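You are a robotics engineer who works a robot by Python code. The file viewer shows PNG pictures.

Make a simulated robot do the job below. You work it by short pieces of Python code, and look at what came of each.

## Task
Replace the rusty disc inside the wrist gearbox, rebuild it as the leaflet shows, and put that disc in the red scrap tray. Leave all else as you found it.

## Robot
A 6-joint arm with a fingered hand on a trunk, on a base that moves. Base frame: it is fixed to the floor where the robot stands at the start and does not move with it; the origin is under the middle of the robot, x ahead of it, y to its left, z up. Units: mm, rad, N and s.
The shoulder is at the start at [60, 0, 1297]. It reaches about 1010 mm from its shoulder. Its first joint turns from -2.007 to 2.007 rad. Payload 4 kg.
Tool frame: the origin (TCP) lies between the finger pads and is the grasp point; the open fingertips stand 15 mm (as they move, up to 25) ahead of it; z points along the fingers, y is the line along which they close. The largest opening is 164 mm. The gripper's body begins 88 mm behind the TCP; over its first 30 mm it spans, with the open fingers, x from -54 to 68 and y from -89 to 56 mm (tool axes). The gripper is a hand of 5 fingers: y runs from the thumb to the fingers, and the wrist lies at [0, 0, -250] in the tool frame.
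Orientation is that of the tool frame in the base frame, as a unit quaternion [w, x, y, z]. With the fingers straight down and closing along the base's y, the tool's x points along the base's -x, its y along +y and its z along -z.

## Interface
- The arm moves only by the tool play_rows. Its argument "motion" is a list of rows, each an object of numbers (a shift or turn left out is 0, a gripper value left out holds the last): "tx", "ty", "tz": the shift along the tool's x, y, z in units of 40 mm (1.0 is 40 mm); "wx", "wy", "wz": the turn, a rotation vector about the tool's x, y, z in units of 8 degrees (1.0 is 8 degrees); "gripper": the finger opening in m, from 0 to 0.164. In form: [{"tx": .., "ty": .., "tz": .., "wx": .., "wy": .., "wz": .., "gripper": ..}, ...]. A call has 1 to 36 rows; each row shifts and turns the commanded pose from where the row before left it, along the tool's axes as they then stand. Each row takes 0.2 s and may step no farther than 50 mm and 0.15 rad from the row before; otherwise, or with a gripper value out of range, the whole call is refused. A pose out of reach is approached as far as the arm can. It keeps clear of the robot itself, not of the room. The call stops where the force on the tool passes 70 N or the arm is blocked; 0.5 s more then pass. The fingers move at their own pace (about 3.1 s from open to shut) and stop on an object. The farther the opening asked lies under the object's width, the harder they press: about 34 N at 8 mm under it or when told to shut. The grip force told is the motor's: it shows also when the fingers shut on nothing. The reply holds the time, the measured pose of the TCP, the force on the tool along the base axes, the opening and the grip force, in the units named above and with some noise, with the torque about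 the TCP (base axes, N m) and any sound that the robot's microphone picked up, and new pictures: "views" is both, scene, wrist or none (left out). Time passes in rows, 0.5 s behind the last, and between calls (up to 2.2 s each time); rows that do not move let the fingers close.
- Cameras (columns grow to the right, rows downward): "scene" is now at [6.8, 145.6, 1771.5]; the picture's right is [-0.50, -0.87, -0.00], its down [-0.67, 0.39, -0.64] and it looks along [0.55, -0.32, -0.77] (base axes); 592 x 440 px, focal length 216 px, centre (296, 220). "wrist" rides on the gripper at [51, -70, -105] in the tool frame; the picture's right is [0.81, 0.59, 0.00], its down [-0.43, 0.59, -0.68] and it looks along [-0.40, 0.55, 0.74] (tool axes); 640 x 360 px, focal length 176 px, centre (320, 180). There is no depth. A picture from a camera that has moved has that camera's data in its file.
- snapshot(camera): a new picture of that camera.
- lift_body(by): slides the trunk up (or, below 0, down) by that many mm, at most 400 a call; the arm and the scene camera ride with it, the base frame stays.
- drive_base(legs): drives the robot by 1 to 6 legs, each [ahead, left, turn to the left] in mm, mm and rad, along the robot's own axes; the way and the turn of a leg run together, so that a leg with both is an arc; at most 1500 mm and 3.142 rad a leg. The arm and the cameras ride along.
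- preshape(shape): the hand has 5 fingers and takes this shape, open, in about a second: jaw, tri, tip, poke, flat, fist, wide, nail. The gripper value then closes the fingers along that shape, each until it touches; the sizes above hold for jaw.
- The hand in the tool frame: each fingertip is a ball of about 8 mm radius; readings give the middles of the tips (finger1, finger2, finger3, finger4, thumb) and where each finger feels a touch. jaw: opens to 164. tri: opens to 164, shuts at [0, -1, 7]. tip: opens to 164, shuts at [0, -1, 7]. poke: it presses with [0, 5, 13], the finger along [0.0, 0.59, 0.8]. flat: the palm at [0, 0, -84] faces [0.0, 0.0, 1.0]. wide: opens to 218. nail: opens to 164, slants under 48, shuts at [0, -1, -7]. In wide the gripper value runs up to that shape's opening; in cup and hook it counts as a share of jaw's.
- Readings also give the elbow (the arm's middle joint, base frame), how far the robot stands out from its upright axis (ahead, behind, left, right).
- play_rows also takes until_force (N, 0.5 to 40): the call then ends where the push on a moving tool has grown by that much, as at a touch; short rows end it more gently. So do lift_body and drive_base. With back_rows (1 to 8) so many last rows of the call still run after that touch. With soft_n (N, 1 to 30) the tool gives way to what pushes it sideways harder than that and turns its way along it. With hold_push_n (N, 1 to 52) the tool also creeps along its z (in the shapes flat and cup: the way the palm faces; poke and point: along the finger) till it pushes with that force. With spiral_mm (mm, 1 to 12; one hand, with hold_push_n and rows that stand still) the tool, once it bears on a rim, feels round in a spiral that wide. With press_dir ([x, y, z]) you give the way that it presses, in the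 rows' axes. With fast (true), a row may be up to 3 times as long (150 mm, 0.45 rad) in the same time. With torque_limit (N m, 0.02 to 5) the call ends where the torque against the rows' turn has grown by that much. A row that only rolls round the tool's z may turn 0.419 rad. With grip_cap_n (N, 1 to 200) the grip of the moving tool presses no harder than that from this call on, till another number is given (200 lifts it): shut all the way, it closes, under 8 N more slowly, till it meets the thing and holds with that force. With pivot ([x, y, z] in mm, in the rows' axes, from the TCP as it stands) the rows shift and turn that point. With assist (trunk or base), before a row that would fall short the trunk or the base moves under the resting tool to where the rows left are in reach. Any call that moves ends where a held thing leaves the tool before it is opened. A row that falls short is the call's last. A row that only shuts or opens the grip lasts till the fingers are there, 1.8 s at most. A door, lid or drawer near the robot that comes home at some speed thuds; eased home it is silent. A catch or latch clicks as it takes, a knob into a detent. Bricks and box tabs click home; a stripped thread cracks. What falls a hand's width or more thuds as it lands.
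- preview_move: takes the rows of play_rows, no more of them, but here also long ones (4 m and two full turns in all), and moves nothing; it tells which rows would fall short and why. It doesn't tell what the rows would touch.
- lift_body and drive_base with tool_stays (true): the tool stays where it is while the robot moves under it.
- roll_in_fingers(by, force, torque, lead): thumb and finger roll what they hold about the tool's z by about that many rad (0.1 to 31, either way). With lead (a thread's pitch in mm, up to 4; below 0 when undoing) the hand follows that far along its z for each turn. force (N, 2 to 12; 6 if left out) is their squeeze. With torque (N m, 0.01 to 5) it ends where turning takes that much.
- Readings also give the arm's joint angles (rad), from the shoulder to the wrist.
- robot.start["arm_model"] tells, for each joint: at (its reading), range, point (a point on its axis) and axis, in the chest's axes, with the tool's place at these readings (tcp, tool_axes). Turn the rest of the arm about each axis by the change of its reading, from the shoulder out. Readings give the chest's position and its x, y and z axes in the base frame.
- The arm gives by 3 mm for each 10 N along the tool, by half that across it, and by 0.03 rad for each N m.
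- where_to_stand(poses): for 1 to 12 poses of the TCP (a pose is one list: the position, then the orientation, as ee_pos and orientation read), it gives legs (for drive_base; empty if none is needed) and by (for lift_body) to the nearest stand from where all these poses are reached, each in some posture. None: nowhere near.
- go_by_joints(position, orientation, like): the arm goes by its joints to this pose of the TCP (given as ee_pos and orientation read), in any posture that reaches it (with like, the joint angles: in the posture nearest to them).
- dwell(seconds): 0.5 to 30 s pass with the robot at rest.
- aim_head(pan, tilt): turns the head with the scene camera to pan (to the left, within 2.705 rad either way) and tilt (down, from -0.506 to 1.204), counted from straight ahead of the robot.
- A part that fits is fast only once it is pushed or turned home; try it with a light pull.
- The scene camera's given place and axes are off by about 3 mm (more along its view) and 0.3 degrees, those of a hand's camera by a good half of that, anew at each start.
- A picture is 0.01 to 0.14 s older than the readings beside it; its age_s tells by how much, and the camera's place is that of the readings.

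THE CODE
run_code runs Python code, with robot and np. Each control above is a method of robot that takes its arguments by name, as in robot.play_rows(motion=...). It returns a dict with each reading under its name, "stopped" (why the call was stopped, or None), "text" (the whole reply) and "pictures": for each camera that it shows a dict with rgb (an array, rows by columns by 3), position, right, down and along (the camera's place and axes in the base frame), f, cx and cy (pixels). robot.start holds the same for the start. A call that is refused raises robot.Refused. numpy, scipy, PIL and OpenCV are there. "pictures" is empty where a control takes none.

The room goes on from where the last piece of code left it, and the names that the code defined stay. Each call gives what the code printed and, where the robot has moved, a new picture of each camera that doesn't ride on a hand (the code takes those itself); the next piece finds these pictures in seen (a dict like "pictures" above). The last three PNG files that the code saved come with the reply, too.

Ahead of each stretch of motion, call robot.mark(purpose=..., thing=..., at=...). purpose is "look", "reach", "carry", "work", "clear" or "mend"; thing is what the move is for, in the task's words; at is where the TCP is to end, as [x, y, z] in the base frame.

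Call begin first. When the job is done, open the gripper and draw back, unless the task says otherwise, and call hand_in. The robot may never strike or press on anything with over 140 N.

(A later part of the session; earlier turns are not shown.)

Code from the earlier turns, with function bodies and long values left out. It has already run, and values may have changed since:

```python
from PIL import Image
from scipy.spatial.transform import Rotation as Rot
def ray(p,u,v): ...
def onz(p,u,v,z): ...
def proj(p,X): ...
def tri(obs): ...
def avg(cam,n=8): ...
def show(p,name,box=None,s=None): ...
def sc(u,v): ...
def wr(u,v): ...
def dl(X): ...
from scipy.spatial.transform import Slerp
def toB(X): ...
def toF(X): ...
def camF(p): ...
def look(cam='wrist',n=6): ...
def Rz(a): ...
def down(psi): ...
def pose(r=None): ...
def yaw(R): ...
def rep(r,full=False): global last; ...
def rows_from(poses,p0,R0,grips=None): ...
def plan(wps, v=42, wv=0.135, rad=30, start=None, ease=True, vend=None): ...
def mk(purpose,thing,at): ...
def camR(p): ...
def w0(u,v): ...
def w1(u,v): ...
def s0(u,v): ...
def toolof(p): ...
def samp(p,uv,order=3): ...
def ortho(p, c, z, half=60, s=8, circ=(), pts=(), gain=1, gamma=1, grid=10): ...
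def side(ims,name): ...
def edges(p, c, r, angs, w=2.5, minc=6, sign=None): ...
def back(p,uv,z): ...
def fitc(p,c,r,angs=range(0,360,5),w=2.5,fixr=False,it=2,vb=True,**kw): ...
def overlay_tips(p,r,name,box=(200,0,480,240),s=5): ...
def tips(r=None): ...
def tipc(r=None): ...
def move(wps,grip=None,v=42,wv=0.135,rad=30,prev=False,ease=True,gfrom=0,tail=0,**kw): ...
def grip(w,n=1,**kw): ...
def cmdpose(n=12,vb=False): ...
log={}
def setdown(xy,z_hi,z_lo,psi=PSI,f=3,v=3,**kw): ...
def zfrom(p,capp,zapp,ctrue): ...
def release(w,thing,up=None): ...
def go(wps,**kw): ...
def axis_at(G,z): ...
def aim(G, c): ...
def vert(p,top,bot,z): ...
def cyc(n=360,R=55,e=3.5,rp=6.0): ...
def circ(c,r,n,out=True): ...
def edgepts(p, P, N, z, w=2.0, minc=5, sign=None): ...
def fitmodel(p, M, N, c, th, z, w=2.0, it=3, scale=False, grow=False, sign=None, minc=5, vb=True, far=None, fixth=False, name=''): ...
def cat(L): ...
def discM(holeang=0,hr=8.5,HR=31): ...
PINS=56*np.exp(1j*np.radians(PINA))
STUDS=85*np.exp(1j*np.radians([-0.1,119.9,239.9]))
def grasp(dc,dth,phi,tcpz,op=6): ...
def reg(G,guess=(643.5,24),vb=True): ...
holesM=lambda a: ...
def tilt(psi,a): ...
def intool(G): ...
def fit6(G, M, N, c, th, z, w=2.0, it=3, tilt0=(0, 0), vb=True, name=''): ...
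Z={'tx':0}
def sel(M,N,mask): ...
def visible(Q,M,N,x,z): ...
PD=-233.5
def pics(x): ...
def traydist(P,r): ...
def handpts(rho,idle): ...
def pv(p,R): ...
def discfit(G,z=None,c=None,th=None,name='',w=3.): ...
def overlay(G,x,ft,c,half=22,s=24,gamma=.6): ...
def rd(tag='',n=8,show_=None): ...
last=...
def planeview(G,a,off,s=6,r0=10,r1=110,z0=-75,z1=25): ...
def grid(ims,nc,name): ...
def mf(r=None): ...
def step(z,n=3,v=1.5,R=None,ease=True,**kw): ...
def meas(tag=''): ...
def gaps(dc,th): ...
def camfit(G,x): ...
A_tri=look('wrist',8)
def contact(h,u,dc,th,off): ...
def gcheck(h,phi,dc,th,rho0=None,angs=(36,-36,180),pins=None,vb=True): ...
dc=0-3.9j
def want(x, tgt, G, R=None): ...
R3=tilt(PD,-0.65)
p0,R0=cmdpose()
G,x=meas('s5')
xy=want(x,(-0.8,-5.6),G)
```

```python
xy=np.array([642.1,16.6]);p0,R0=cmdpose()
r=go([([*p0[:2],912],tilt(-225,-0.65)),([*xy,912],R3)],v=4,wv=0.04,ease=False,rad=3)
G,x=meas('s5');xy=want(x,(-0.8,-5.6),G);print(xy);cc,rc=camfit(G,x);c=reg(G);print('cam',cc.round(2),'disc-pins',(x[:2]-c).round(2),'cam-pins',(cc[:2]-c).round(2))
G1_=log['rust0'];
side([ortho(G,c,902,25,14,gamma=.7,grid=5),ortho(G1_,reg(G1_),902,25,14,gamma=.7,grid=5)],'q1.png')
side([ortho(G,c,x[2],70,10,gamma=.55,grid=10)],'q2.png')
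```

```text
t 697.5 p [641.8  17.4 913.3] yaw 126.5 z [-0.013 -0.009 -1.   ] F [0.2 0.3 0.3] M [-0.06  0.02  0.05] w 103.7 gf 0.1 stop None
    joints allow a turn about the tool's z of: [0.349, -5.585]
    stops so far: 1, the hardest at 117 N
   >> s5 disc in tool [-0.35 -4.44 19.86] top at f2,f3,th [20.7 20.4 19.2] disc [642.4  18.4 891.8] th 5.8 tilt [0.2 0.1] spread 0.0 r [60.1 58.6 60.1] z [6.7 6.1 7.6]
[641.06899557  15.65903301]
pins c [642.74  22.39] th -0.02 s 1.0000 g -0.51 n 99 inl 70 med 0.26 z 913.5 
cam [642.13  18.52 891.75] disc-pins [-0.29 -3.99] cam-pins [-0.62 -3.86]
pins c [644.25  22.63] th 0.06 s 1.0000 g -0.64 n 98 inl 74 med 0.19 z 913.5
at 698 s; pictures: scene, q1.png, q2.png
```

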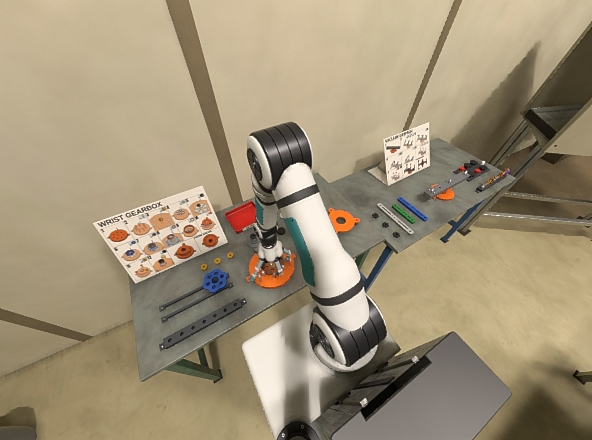

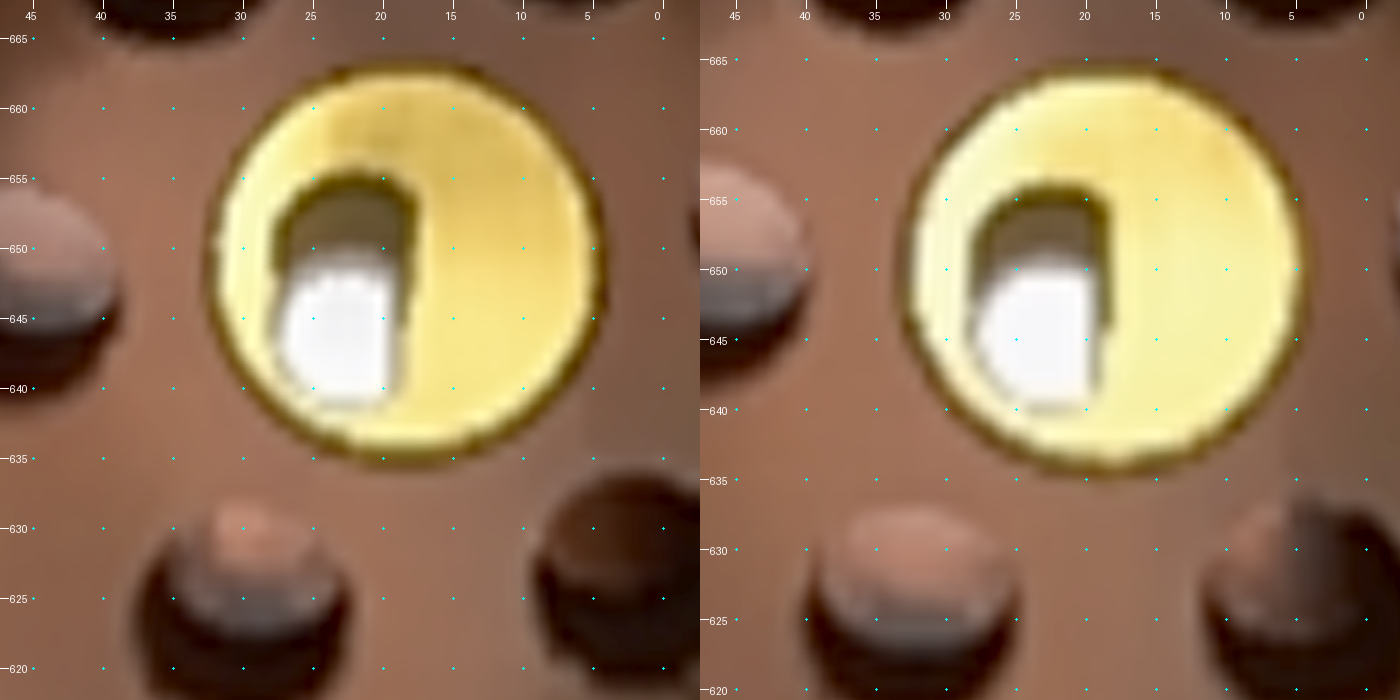

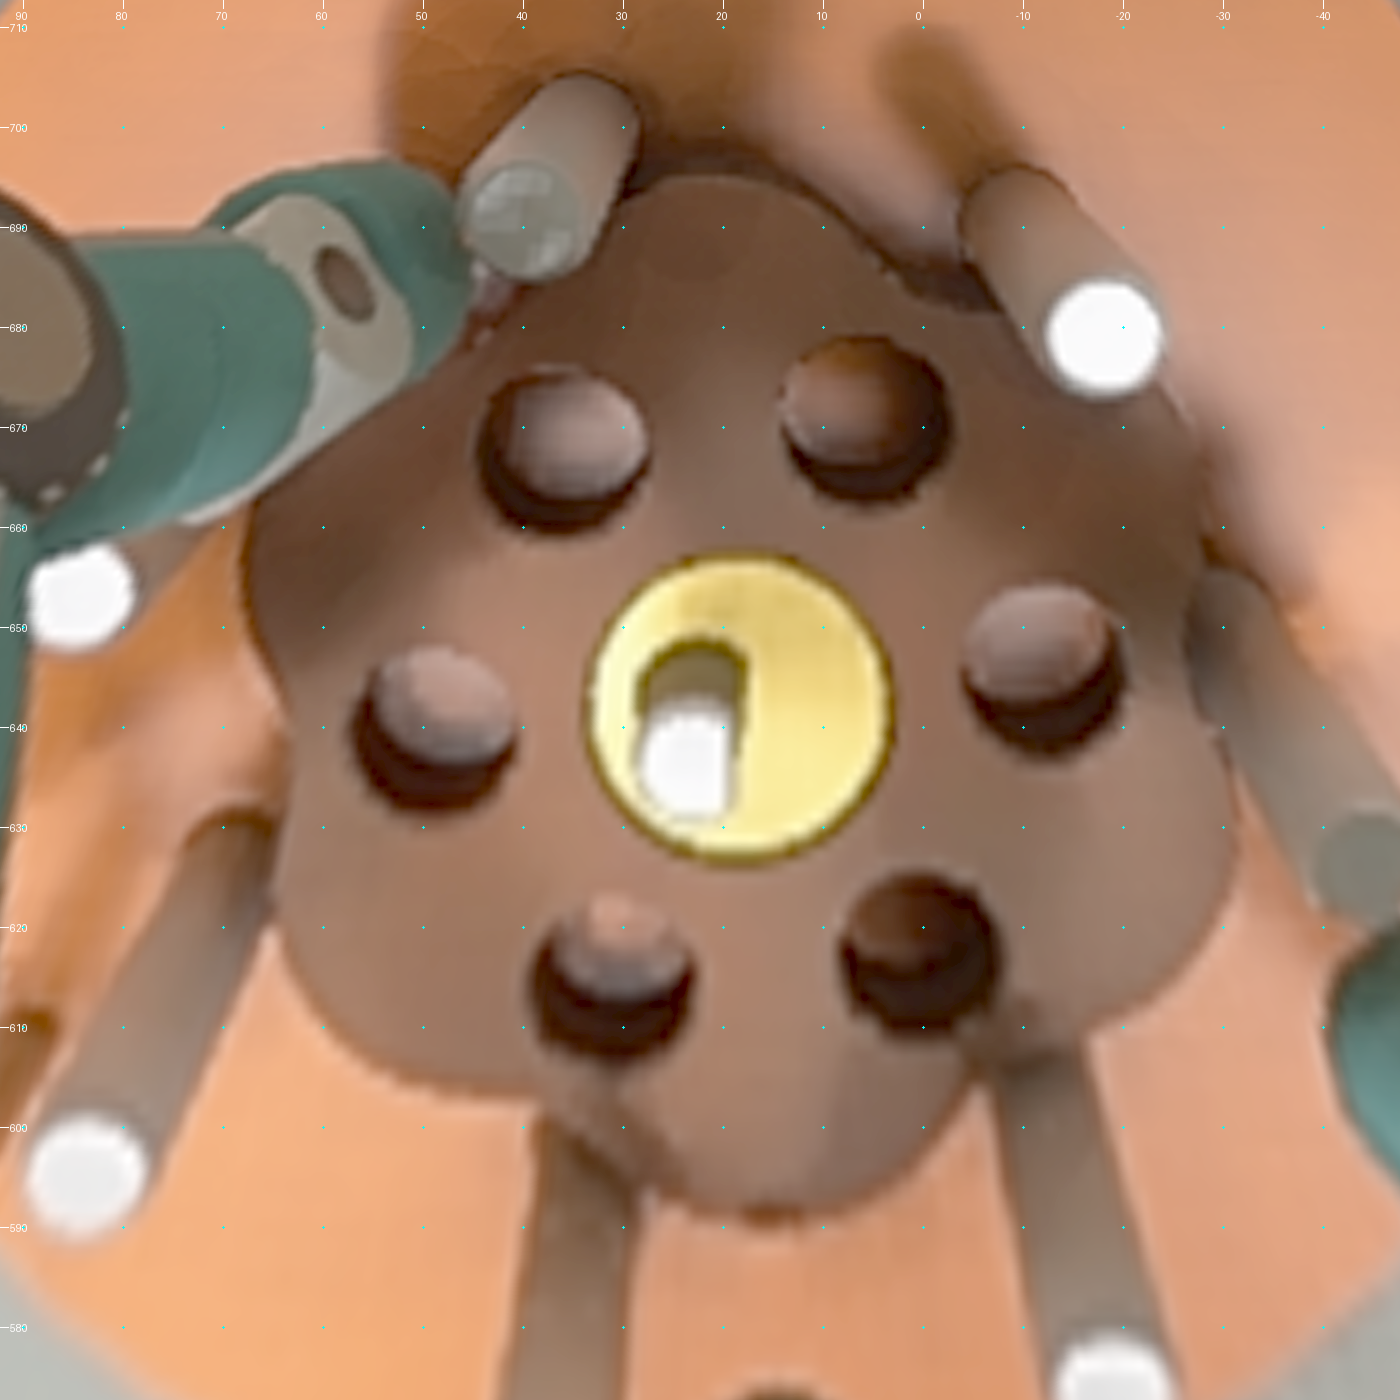

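```python
Gr=log['rust0'];Gf=pics(log['blue_fell'])[0];Gb=pics(log['blue0'])[0];Sc=look('scene',10)
show(A_tri,'q1.png',(0,100,260,260),5)
side([ortho(g,(575,270),880,110,2.6,gamma=.6,grid=20) for g in (A_tri,Gf,Sc)],'q2.png')
show(Gf,'q3.png',None,2)
```

```text
at 698 s; pictures: q1.png, q2.png, q3.png
```

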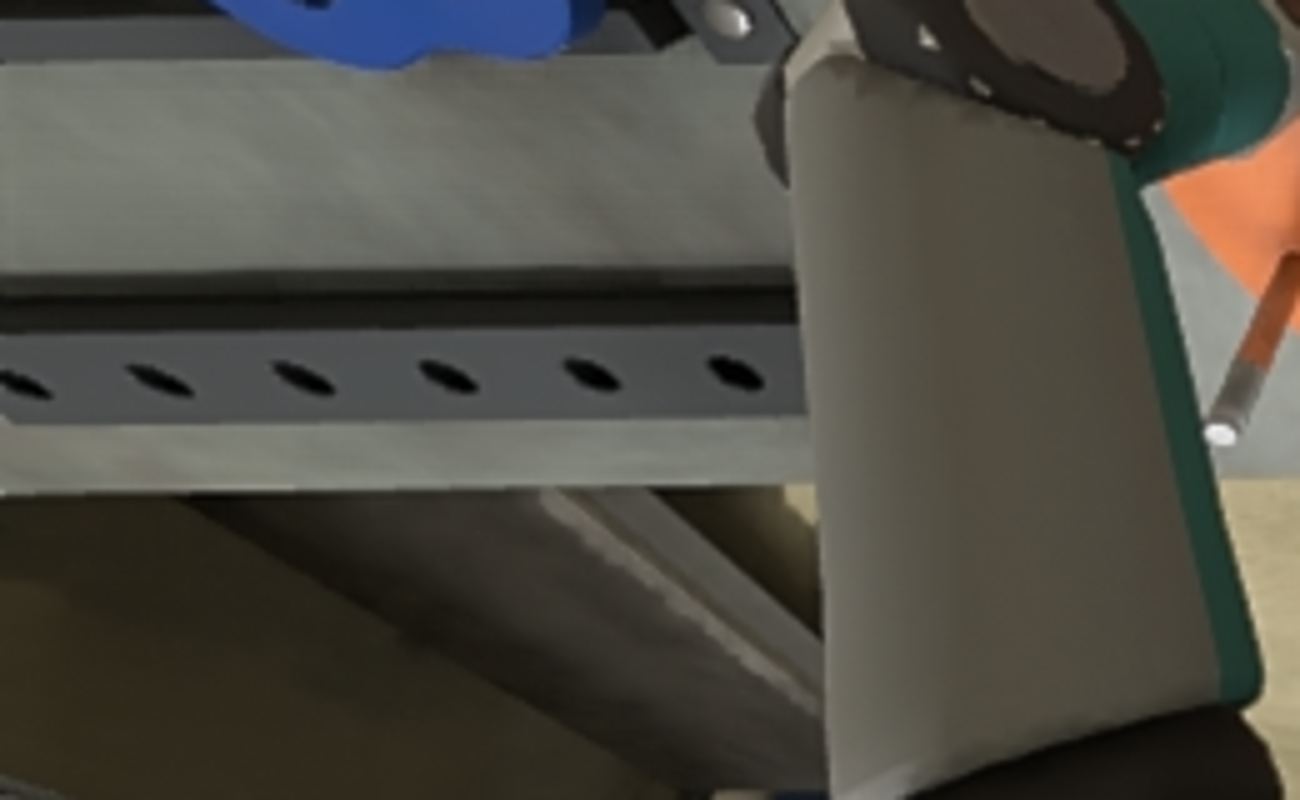

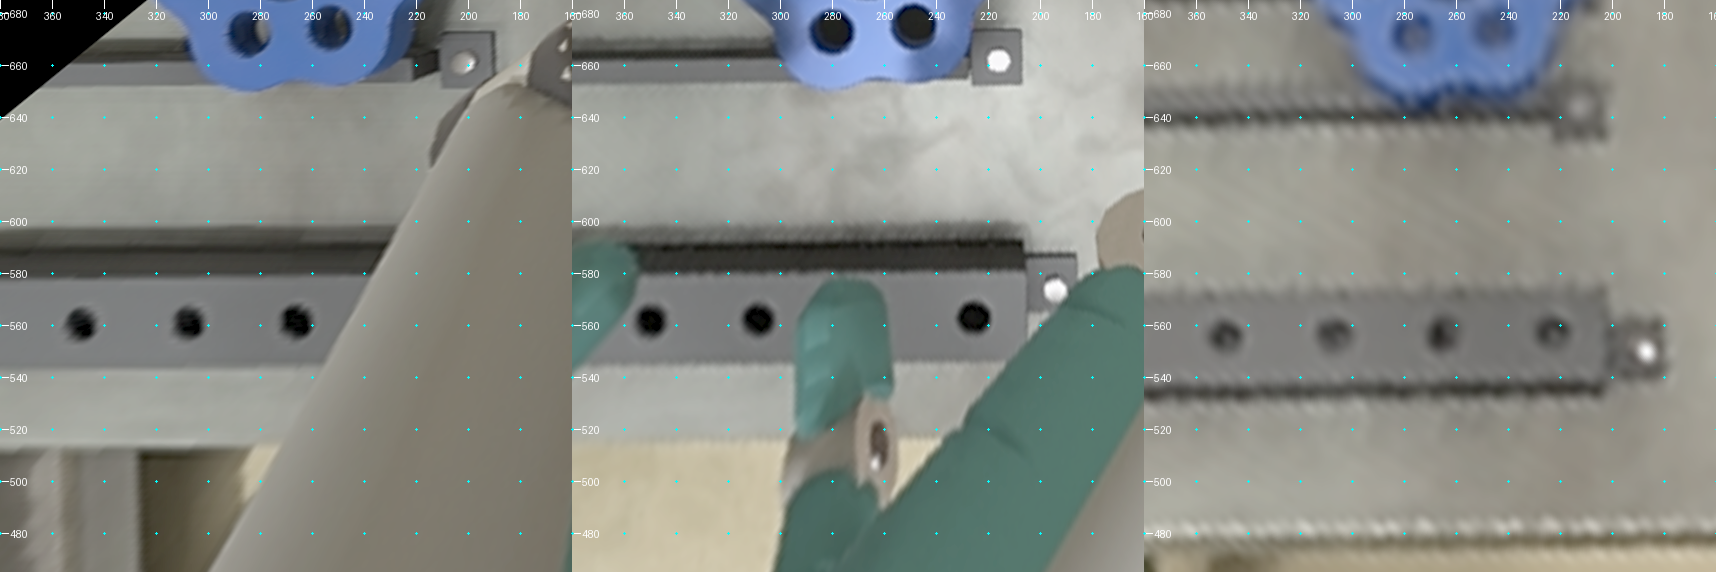

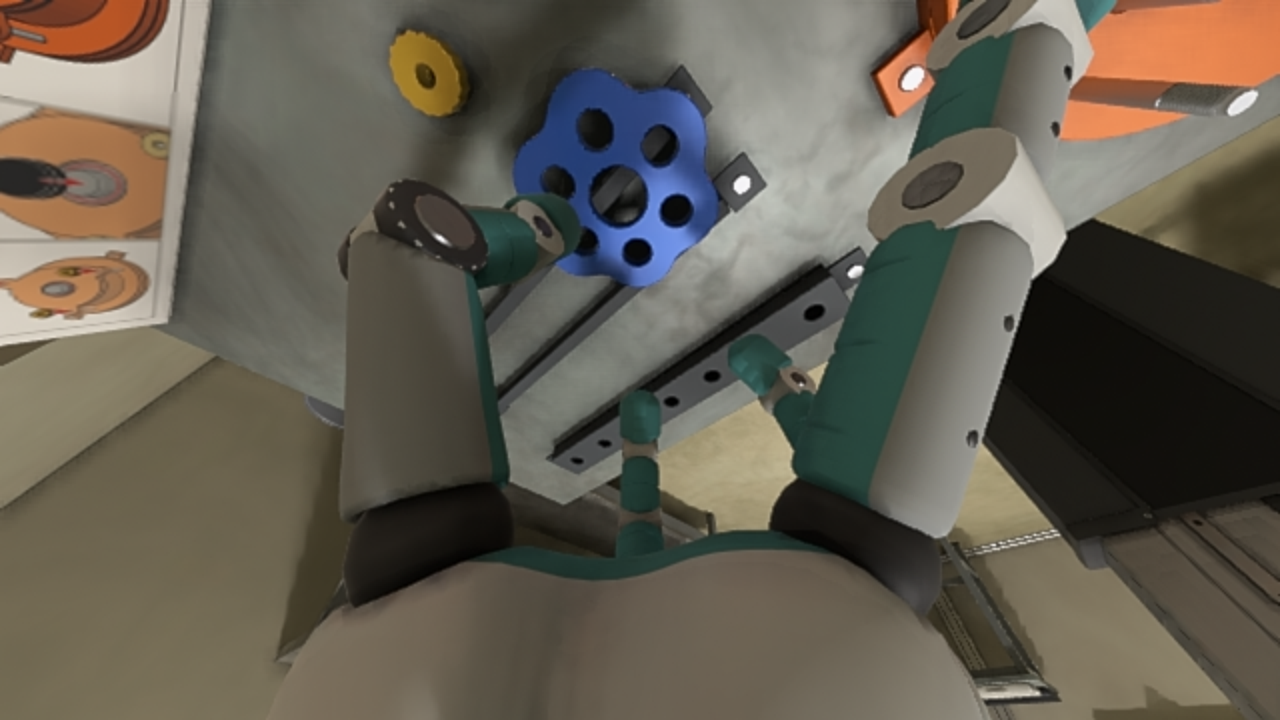

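```python
def lat(h,u,a,b,pts,r,hw):
    if len(pts)==0: return 99
    q=(np.array(pts)-h)/u;return (np.hypot(np.maximum(np.maximum(a-q.real,q.real-b),0),np.maximum(abs(q.imag)-hw,0))-r-np.maximum(hw-abs(q.imag),0)*((q.real>a)&(q.real<b))).min()
def pincheck(i,phi,gone=()):
    h=PINS[i];oth=[p for k,p in enumerate(PINS) if k!=i and k not in gone];E=lambda a:np.exp(1j*np.radians(phi+a))
    g=min(min(lat(h,E(a),5,55,oth,5,9.5),lat(h,E(a),5,80,STUDS,4,10.3)) for a in(36,-36,180))
    d=min(min(lat(h,E(a),82,127,oth,5,9.5),lat(h,E(a),62,127,STUDS,4,10.3)) for a in(108,-108))
    return g,d
for i in (3,4,1): print(i,np.degrees(np.angle(PINS[i])).round(0))
for i in (4,1):
    print('pin',i,[(phi,round(min(pincheck(i,phi)),1)) for phi in range(-170,172,3) if min(pincheck(i,phi))>3])
grid([planeview(pics(log[k])[0],180,-9,5,r0=0,r1=100) for k in ('hub_grip','nutB_set','bear_grip')]+[planeview(pics(log[k])[0],36,8,5,r0=0,r1=100) for k in ('hub_grip','nutB_set','bear_grip')],3,'f5.png')
Er=[]
for l0 in (225.5,308.5,350):
    cc,rc,E=fitc(Gf,(560,l0,876),6,w=3)
```

```text
3 65.0
4 116.0
1 -38.0
pin 4 [(-119, np.float64(6.9)), (-116, np.float64(5.3)), (-14, np.float64(3.2)), (-11, np.float64(5.4)), (-8, np.float64(6.3))]
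pin 1 [(-167, np.float64(4.2)), (-164, np.float64(6.6)), (-161, np.float64(4.4)), (-59, np.float64(4.3)), (-35, np.float64(6.7)), (-32, np.float64(11.5)), (-29, np.float64(14.8)), (-26, np.float64(12.4)), (-23, np.float64(9.9)), (-20, np.float64(7.4)), (-17, np.float64(4.4)), (136, np.float64(3.9)), (139, np.float64(5.3)), (142, np.float64(4.9)), (145, np.float64(4.7)), (148, np.float64(4.0))]
circle [559.28 225.51 876.  ] r 6.60 n 72 med res 0.10 inl 71
circle [558.47 310.09 876.  ] r 6.37 n 72 med res 0.08 inl 70
circle [557.97 352.24 876.  ] r 6.27 n 72 med res 0.21 inl 64
at 698 s; pictures: f5.png
```

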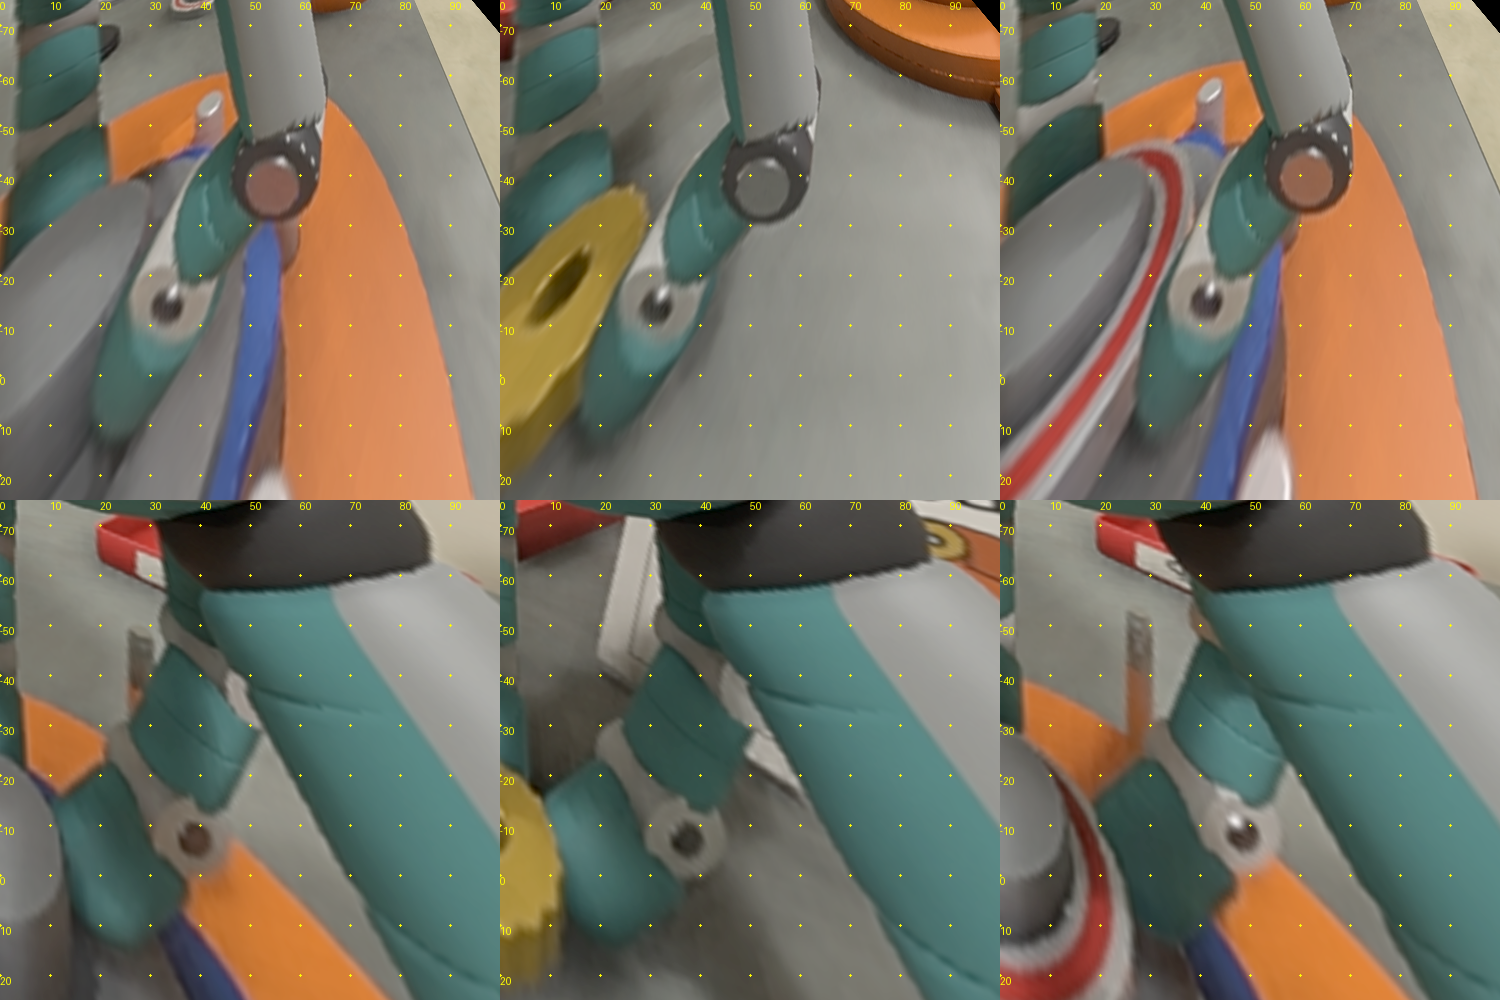

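```python
def pincheck(i,phi,gone=()):
    h=PINS[i];oth=[p for k,p in enumerate(PINS) if k!=i and k not in gone];E=lambda a:np.exp(1j*np.radians(phi+a))
    g=min(min(lat(h,E(a),5,38,oth,5,9.5),lat(h,E(a),5,62,STUDS,4,10.3)) for a in(36,-36,180))
    d=min(min(lat(h,E(a),84,126,oth,5,9.5),lat(h,E(a),70,126,STUDS,4,10.3)) for a in(108,-108))
    return g,d
for i,gone in ((4,()),(1,(4,))):
    print('pin',i,[(phi,float(round(min(pincheck(i,phi,gone)),1))) for phi in range(-170,172,3) if min(pincheck(i,phi,gone))>3])
def pvw(p,R):
    p0,R0=cmdpose();rows=rows_from([(np.array([*p0[:2],970.]),R0),((np.array([*p0[:2],970.])+np.array([*p[:2],970]))/2,Slerp([0,1],Rot.from_matrix([R0,R]))(.5).as_matrix()),(np.array([*p[:2],970.]),R),(np.array(p,float),R)],p0,R0)
    return robot.preview_move(motion=rows)['text'].split('fingertips')[0]
print(pvw([559,225.5,900],down(-209)),pvw([559,267,900],down(-209)))
```

```text
pin 4 [(-149, 4.1), (-146, 4.9), (-119, 6.9), (-116, 7.1), (-113, 5.8), (-110, 4.9), (-107, 4.5), (-104, 4.5), (-101, 5.0), (-98, 5.3), (-95, 5.2), (-92, 4.1), (-17, 3.0), (-14, 4.2), (-11, 5.4), (-8, 6.3), (19, 4.8), (22, 3.4), (43, 5.0), (46, 4.9)]
pin 1 [(-170, 5.4), (-167, 6.5), (-164, 7.4), (-161, 4.4), (-119, 4.6), (-116, 4.4), (-113, 4.7), (-110, 5.2), (-107, 4.2), (-86, 4.6), (-83, 3.1), (-59, 4.3), (-35, 6.7), (-32, 11.5), (-29, 14.8), (-26, 12.4), (-23, 9.9), (-20, 7.4), (-17, 4.4), (25, 4.6), (28, 4.4), (31, 4.7), (34, 5.2), (37, 4.2), (109, 5.4), (112, 5.6), (115, 5.6), (118, 5.5), (121, 5.2), (124, 4.8), (127, 4.4), (130, 4.6), (133, 5.2), (136, 6.3), (139, 7.7), (142, 9.3), (145, 7.7), (148, 6.3), (151, 5.2), (154, 4.6), (157, 4.4), (160, 4.8), (163, 5.2), (166, 5.5), (169, 5.6)]
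every row is in reach
 every row is in reach
at 698 s; pictures: scene
```

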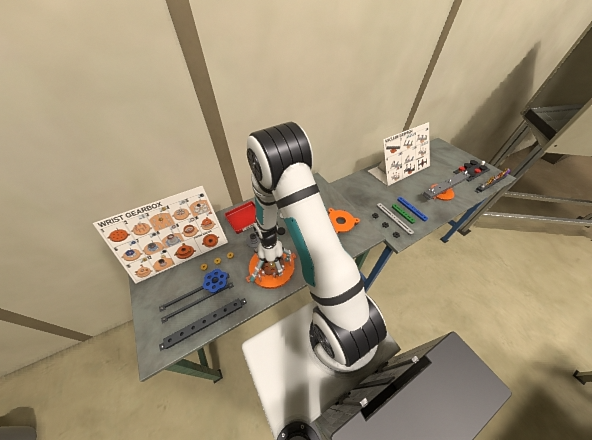

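```python
PP=-204;RP=down(PP)
pin4=np.array([645.0,24.0])+[PINS[4].real,PINS[4].imag];pin1=np.array([645.0,24.0])+[PINS[1].real,PINS[1].imag]
p0,R0=cmdpose();mk('reach','pin',[*pin4,914])
r=go([([*p0[:2],964],R0),([*pin4,964],RP),([*pin4,938],RP)],grip=24,gfrom=3,v=16,wv=0.1,rad=8,tail=1)
G=look('wrist',8);c=reg(G);show(G,'r2.png',(160,30,480,290),4);tipc()
pc=c+[PINS[4].real,PINS[4].imag];cc,rc,E=fitc(G,(*pc,913.5),4.6,w=2);print(pc);xy=aim(G,pc)
```

```text
t 700.6 p [621.7  75.8 938.2] yaw 155.9 z [ 0.002 -0.    -1.   ] F [ 0.6 -0.3  0.5] M [ 0.04 -0.01  0.01] w 22.5 gf 0.0 stop None
    joints allow a turn about the tool's z of: [0.873, -5.061]
    stops so far: 1, the hardest at 117 N
pins c [643.09  23.16] th 0.12 s 1.0000 g -0.60 n 66 inl 47 med 0.29 z 913.5 
  tips centre [622.36  74.89] dia 25.4 z [931.  931.5 930.9]
circle [618.27  73.66 913.5 ] r 4.31 n 72 med res 0.09 inl 67
[618.26735679  73.35212991]
  off [-0.12 -0.7 ] aim [620.73  73.95] camz-cmdz 0.9
at 701 s; pictures: scene, r2.png
```

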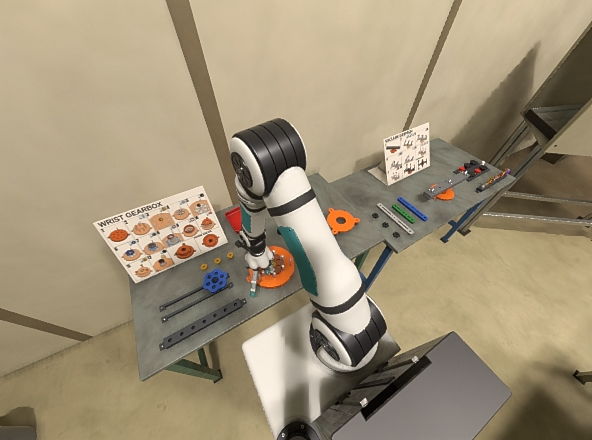

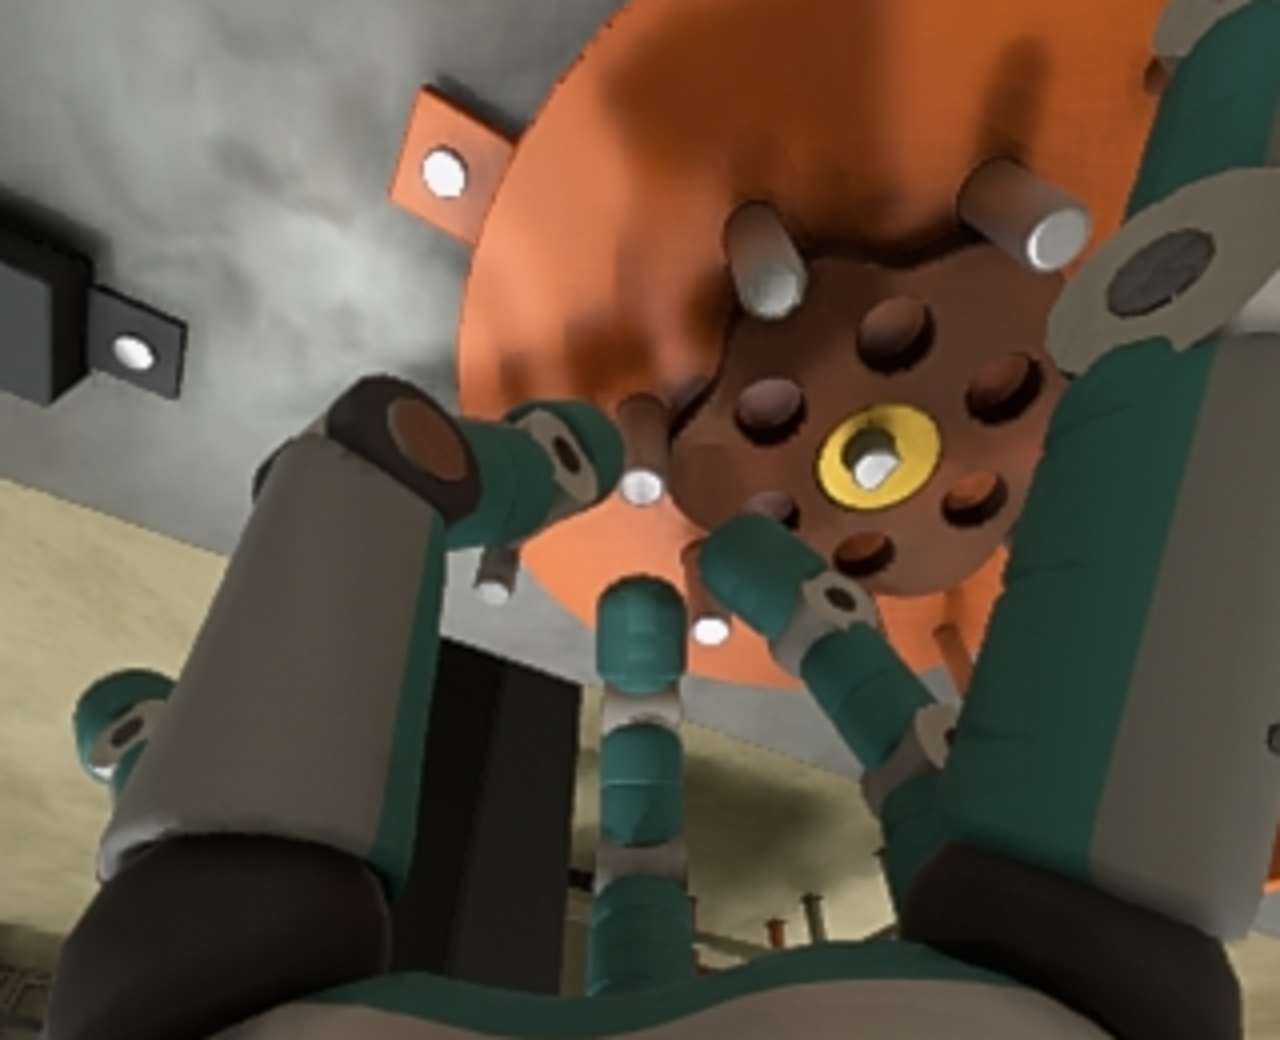

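```python
r=move([([*xy,912],RP)],v=5,ease=False,until_force=4)
r=grip(0,3,grip_cap_n=12);print(np.array(last['fingertips']))
Gp=look('wrist',6);log['pinA_grip']=(Gp,cmdpose(vb=True),dict(last));show(Gp,'r2.png',(160,30,480,290),4)
```

```text
t 702.2 p [621.   73.  912.3] yaw 155.9 z [-0.    -0.002 -1.   ] F [ 0.1 -0.2 -1.1] M [ 0.   -0.01 -0.04] w 22.5 gf 0.1 stop None
    joints allow a turn about the tool's z of: [0.873, -5.061]
    stops so far: 1, the hardest at 117 N
t 704.1 p [620.8  73.2 912.6] yaw 155.9 z [-0.    -0.002 -1.   ] F [0.1 0.  0.4] M [0.04 0.03 0.  ] w 4.6 gf 8.9 stop None
    mean force: [0.12, 0.45, 0.19]
    touch: [-, [3.8, 6.0, 6.1], [-4.2, 5.6, 7.6], -, [0.1, -5.2, 8.0]]
    joints allow a turn about the tool's z of: [0.873, -5.061]
    stops so far: 1, the hardest at 117 N
  tips centre [620.03  72.13] dia 6.7 z [906.  905.3 905.4]
[[ 1.003e+02 -3.330e+01 -1.000e-01]
 [ 7.300e+00  9.700e+00  6.600e+00]
 [-7.800e+00  9.800e+00  7.300e+00]
 [-9.790e+01 -3.290e+01  9.000e-01]
 [-1.000e-01 -1.010e+01  7.200e+00]]
  cmd [620.22  73.6  911.86] yaw 156.0 [ 1.0e-04 -1.6e-03 -1.0e+00] meas-cmd [ 0.6 -0.4  0.7]
at 704 s; pictures: scene, r2.png
```

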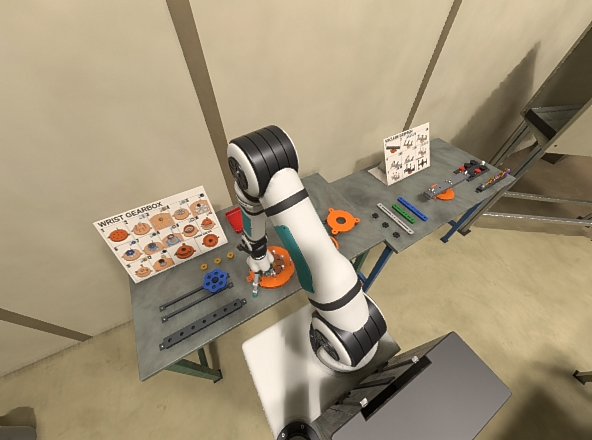

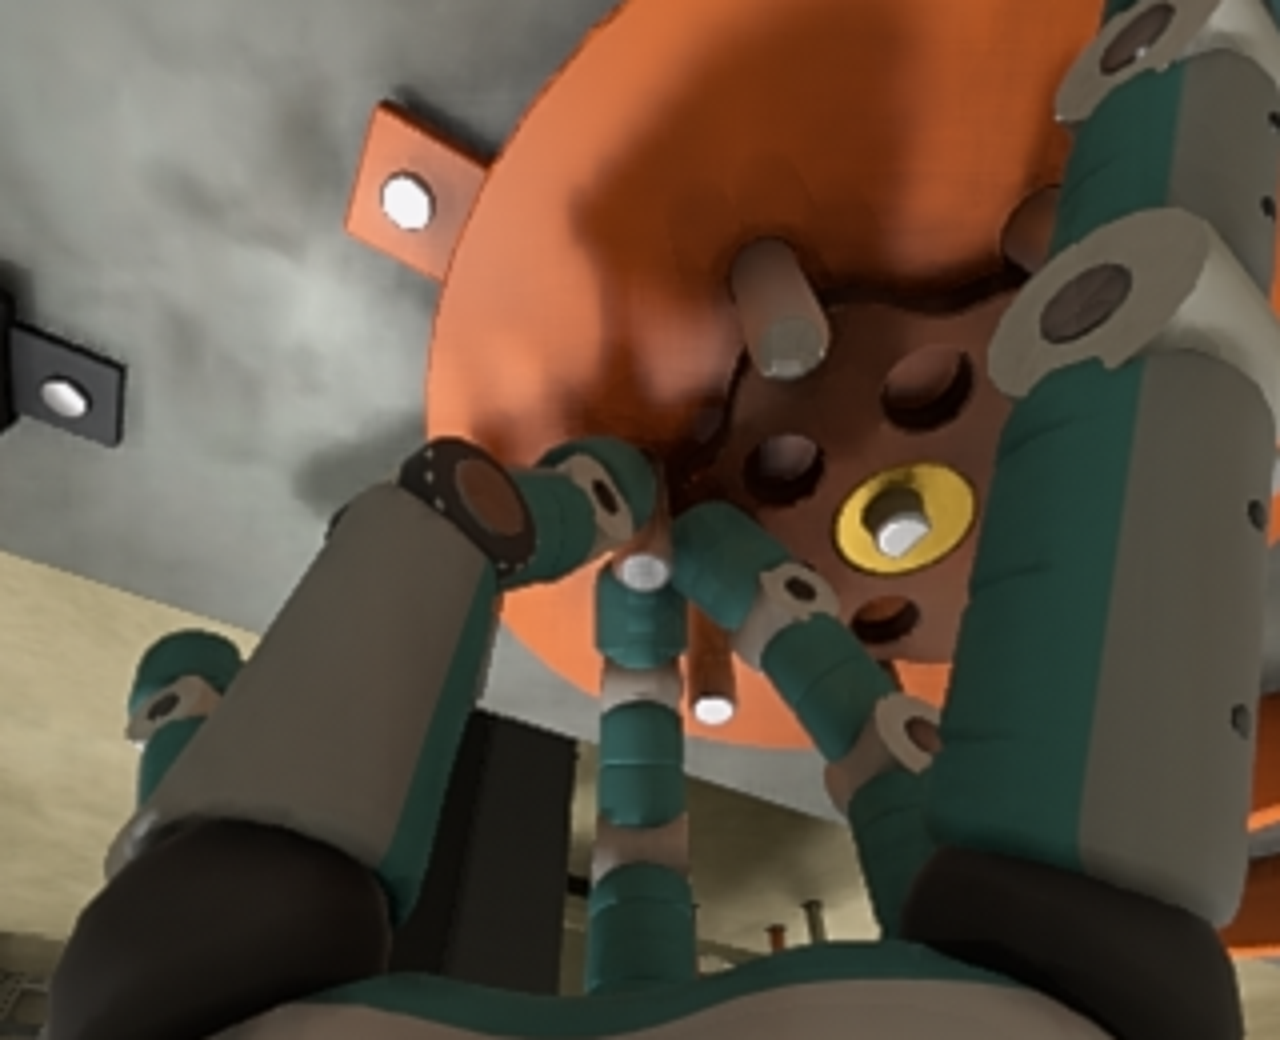

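```python
p0,R0=cmdpose();xy=p0[:2]
mk('carry','pin',[560,225,905])
r=move([([*xy,918],RP)],v=3,ease=False,until_force=6,tail=2)
G=look('wrist',6)
def crop(G,b=(295,135,355,195),s=11,g=.6): return Image.fromarray(np.clip(255*(G['rgb']/255.)**g,0,255).astype(np.uint8)).crop(b).resize(((b[2]-b[0])*s,(b[3]-b[1])*s),Image.BICUBIC)
side([crop(Gp),crop(G)],'q1.png')
```

```text
t 705.4 p [620.7  74.1 918.8] yaw 155.9 z [-0.    -0.002 -1.   ] F [ 0.  -0.6 -0.3] M [-0.01  0.02  0.01] w 4.3 gf 11.8 stop None
    mean force: [0.0, 0.0, -0.33]
    touch: [-, [2.7, 4.5, 7.8], [-4.1, 5.6, 6.8], -, [0.0, -4.8, 6.6]]
    joints allow a turn about the tool's z of: [0.873, -5.061]
    stops so far: 1, the hardest at 117 N
at 705 s; pictures: scene, q1.png
```

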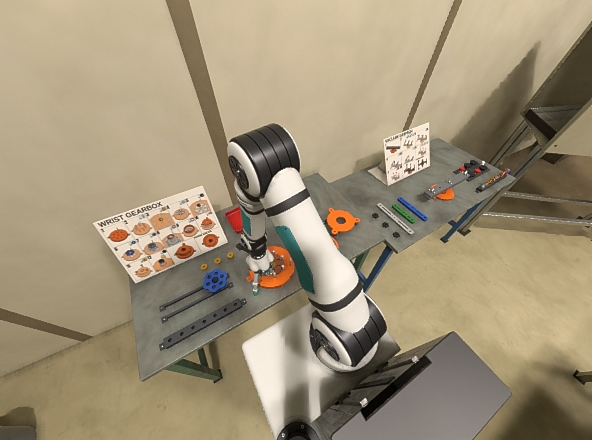

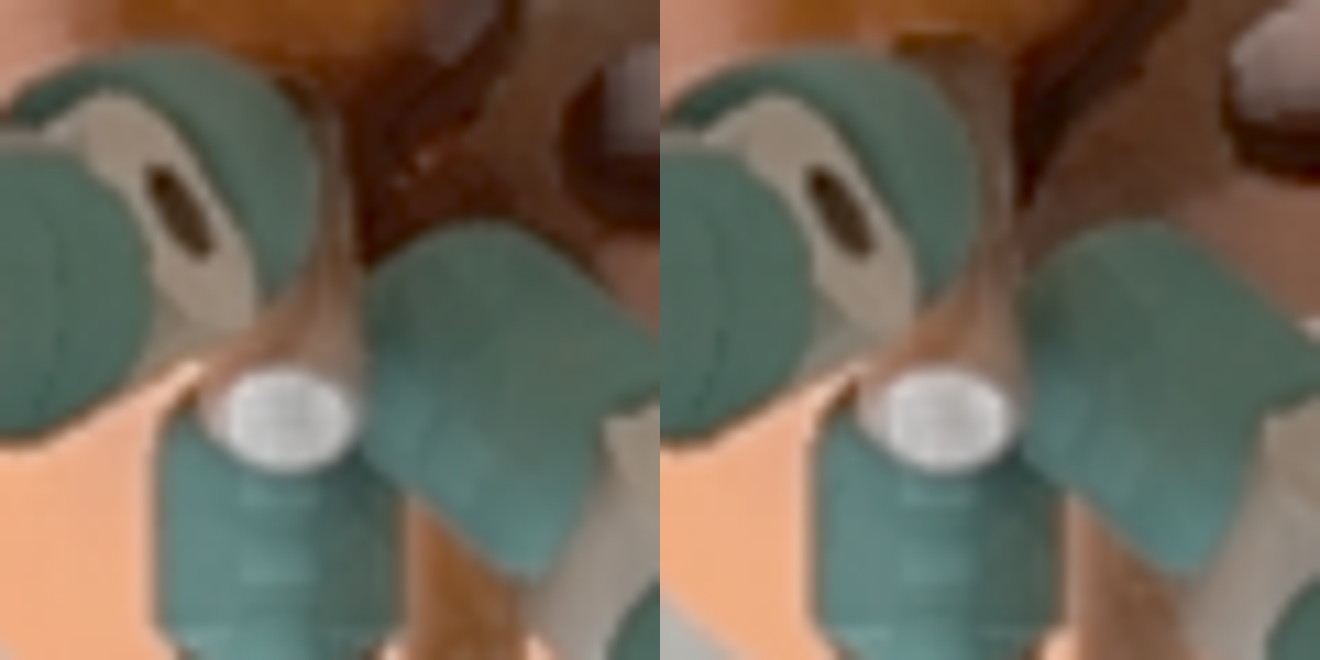

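```python
rk=np.array([561.3,225.8])
r=move([([*xy,940],RP),([*xy,966],RP),([630,128,968],RP),([*rk,966],RP),([*rk,938],RP)],v=20,rad=12)
G=look('wrist',10);log['rackA']=G;show(G,'r2.png',(160,30,480,290),4);side([crop(G,(295,115,355,195),12)],'q1.png');print(toolof(G)[0])
```

```text
t 709.0 p [560.9 226.8 938.5] yaw 155.9 z [-0.    -0.002 -1.   ] F [ 0.2  0.6 -0.2] M [ 0.04 -0.01  0.01] w 5.2 gf 12.0 stop None
    touch: [-, [3.7, 5.2, 6.6], [-4.3, 6.0, 6.5], -, [1.0, -4.8, 7.4]]
    joints allow a turn about the tool's z of: [0.349, -5.585]
    stops so far: 1, the hardest at 117 N
[558.92081592 225.00859776 935.9110994 ]
at 709 s; pictures: scene, r2.png, q1.png
```

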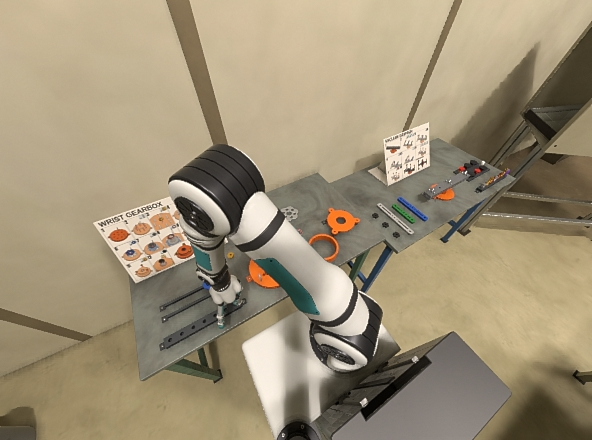

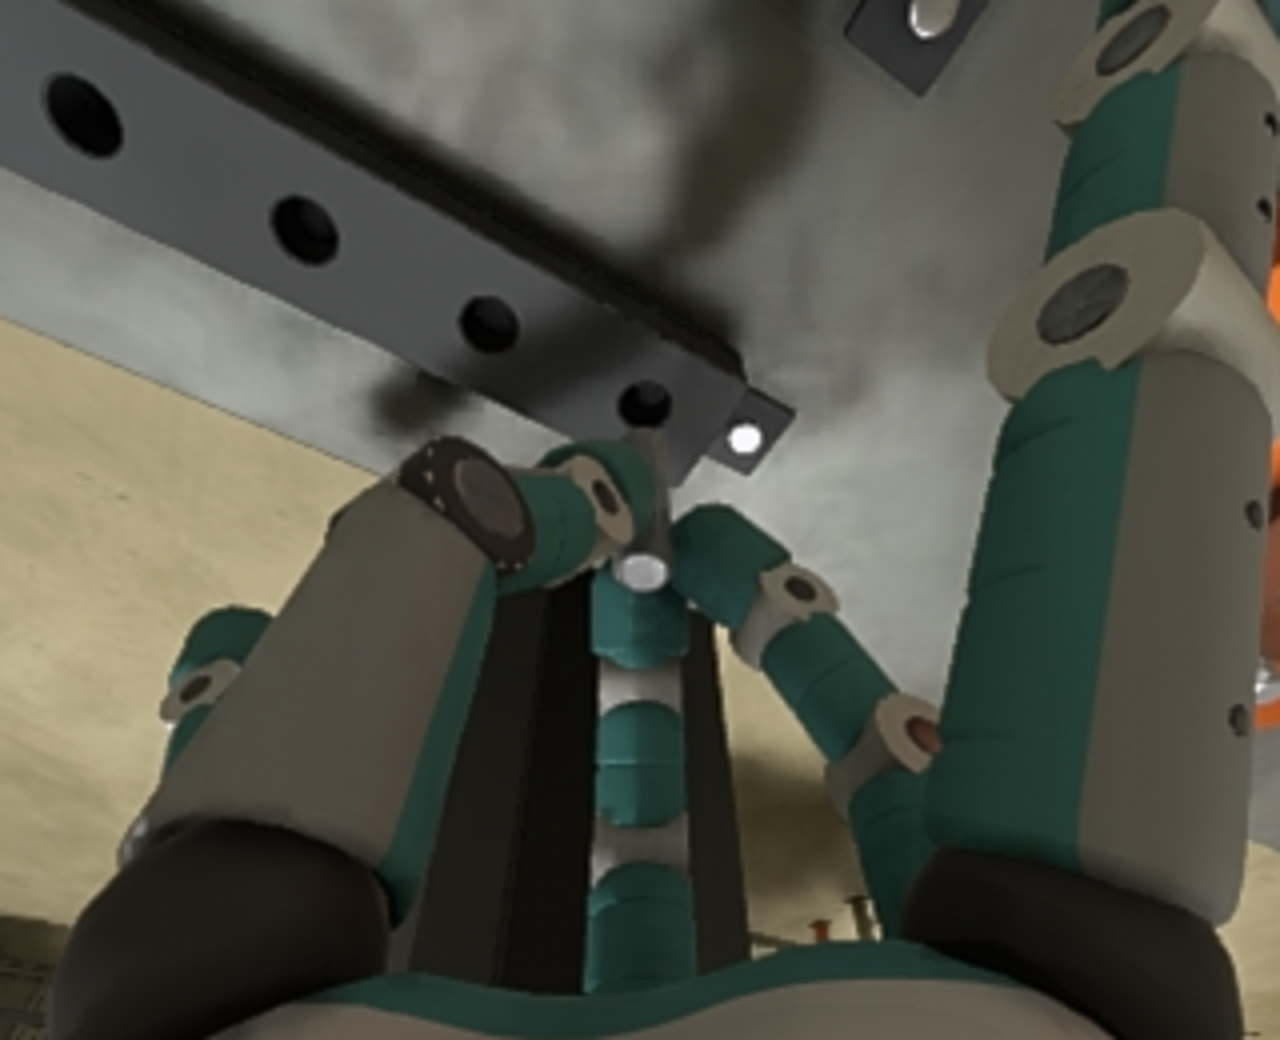

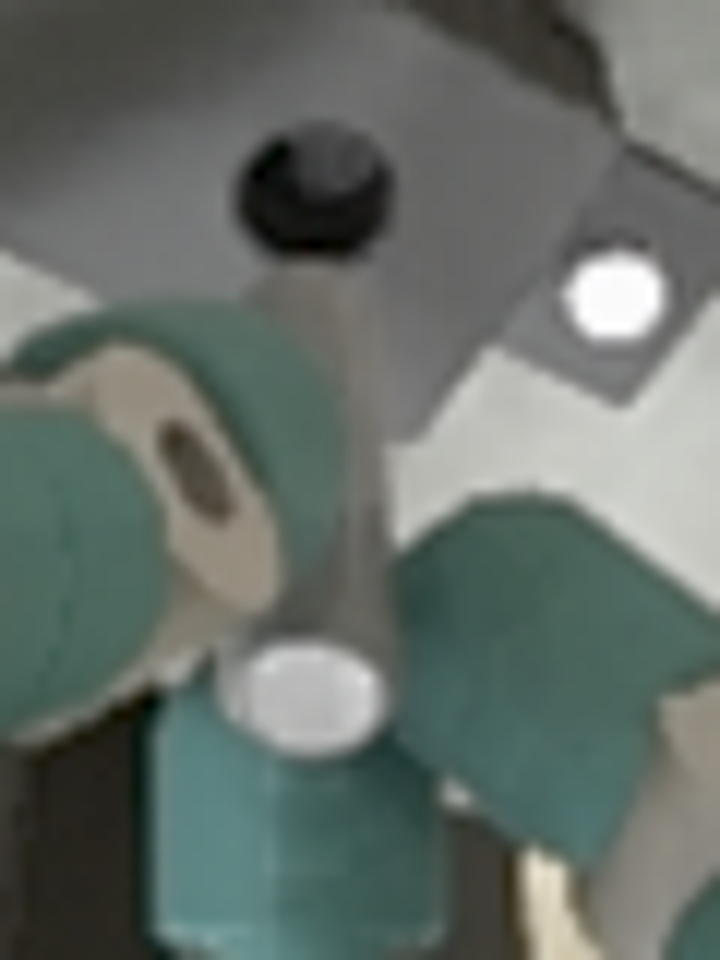

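```python
H=[]
for l0 in (225.5,267.8,310):
    X=onz(G,*proj(G,[559,l0,876]),876);cc,rc,E=fitc(G,(559,l0,876),6.3,w=3);H.append(cc)
xy=aim(G,H[0]+[0,0,0])
r=move([([*xy,930],RP),([*xy,904],RP)],v=4,ease=False,until_force=3,rad=3)
G=look('wrist',6);side([crop(G,(285,115,365,195),11)],'q1.png');cmdpose(vb=True)
```

```text
circle [560.84 224.6  876.  ] r 6.74 n 72 med res 0.15 inl 70
circle [560.11 266.72 876.  ] r 6.87 n 72 med res 0.15 inl 70
circle [559.38 308.7  876.  ] r 6.83 n 72 med res 0.13 inl 68
  off [ 1.92 -0.41] aim [563.35 225.98] camz-cmdz -1.9
t 711.6 p [563.4 227.3 906.2] yaw 155.9 z [-0.    -0.002 -1.   ] F [-0.   0.6  0.3] M [0.01 0.02 0.01] w 5.7 gf 12.5 stop stopped in row 9: the force on the tool changed by as much as was asked; the commanded pose now lies on the row's line, as far along as the tool got
    touch: [-, [4.2, 5.4, 6.3], [-3.6, 6.1, 6.4], -, [0.0, -4.6, 7.9]]
    joints allow a turn about the tool's z of: [0.349, -5.585]
    stops so far: 1, the hardest at 117 N
    stopped in row 9: the force on the tool changed by as much as was asked; the commanded pose now lies on the row's line, as far along as the tool got
  cmd [563.85 225.97 905.64] yaw 156.0 [ 0.e+00 -1.e-04 -1.e+00] meas-cmd [-0.5  1.4  0.6]
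at 712 s; pictures: scene, q1.png
```

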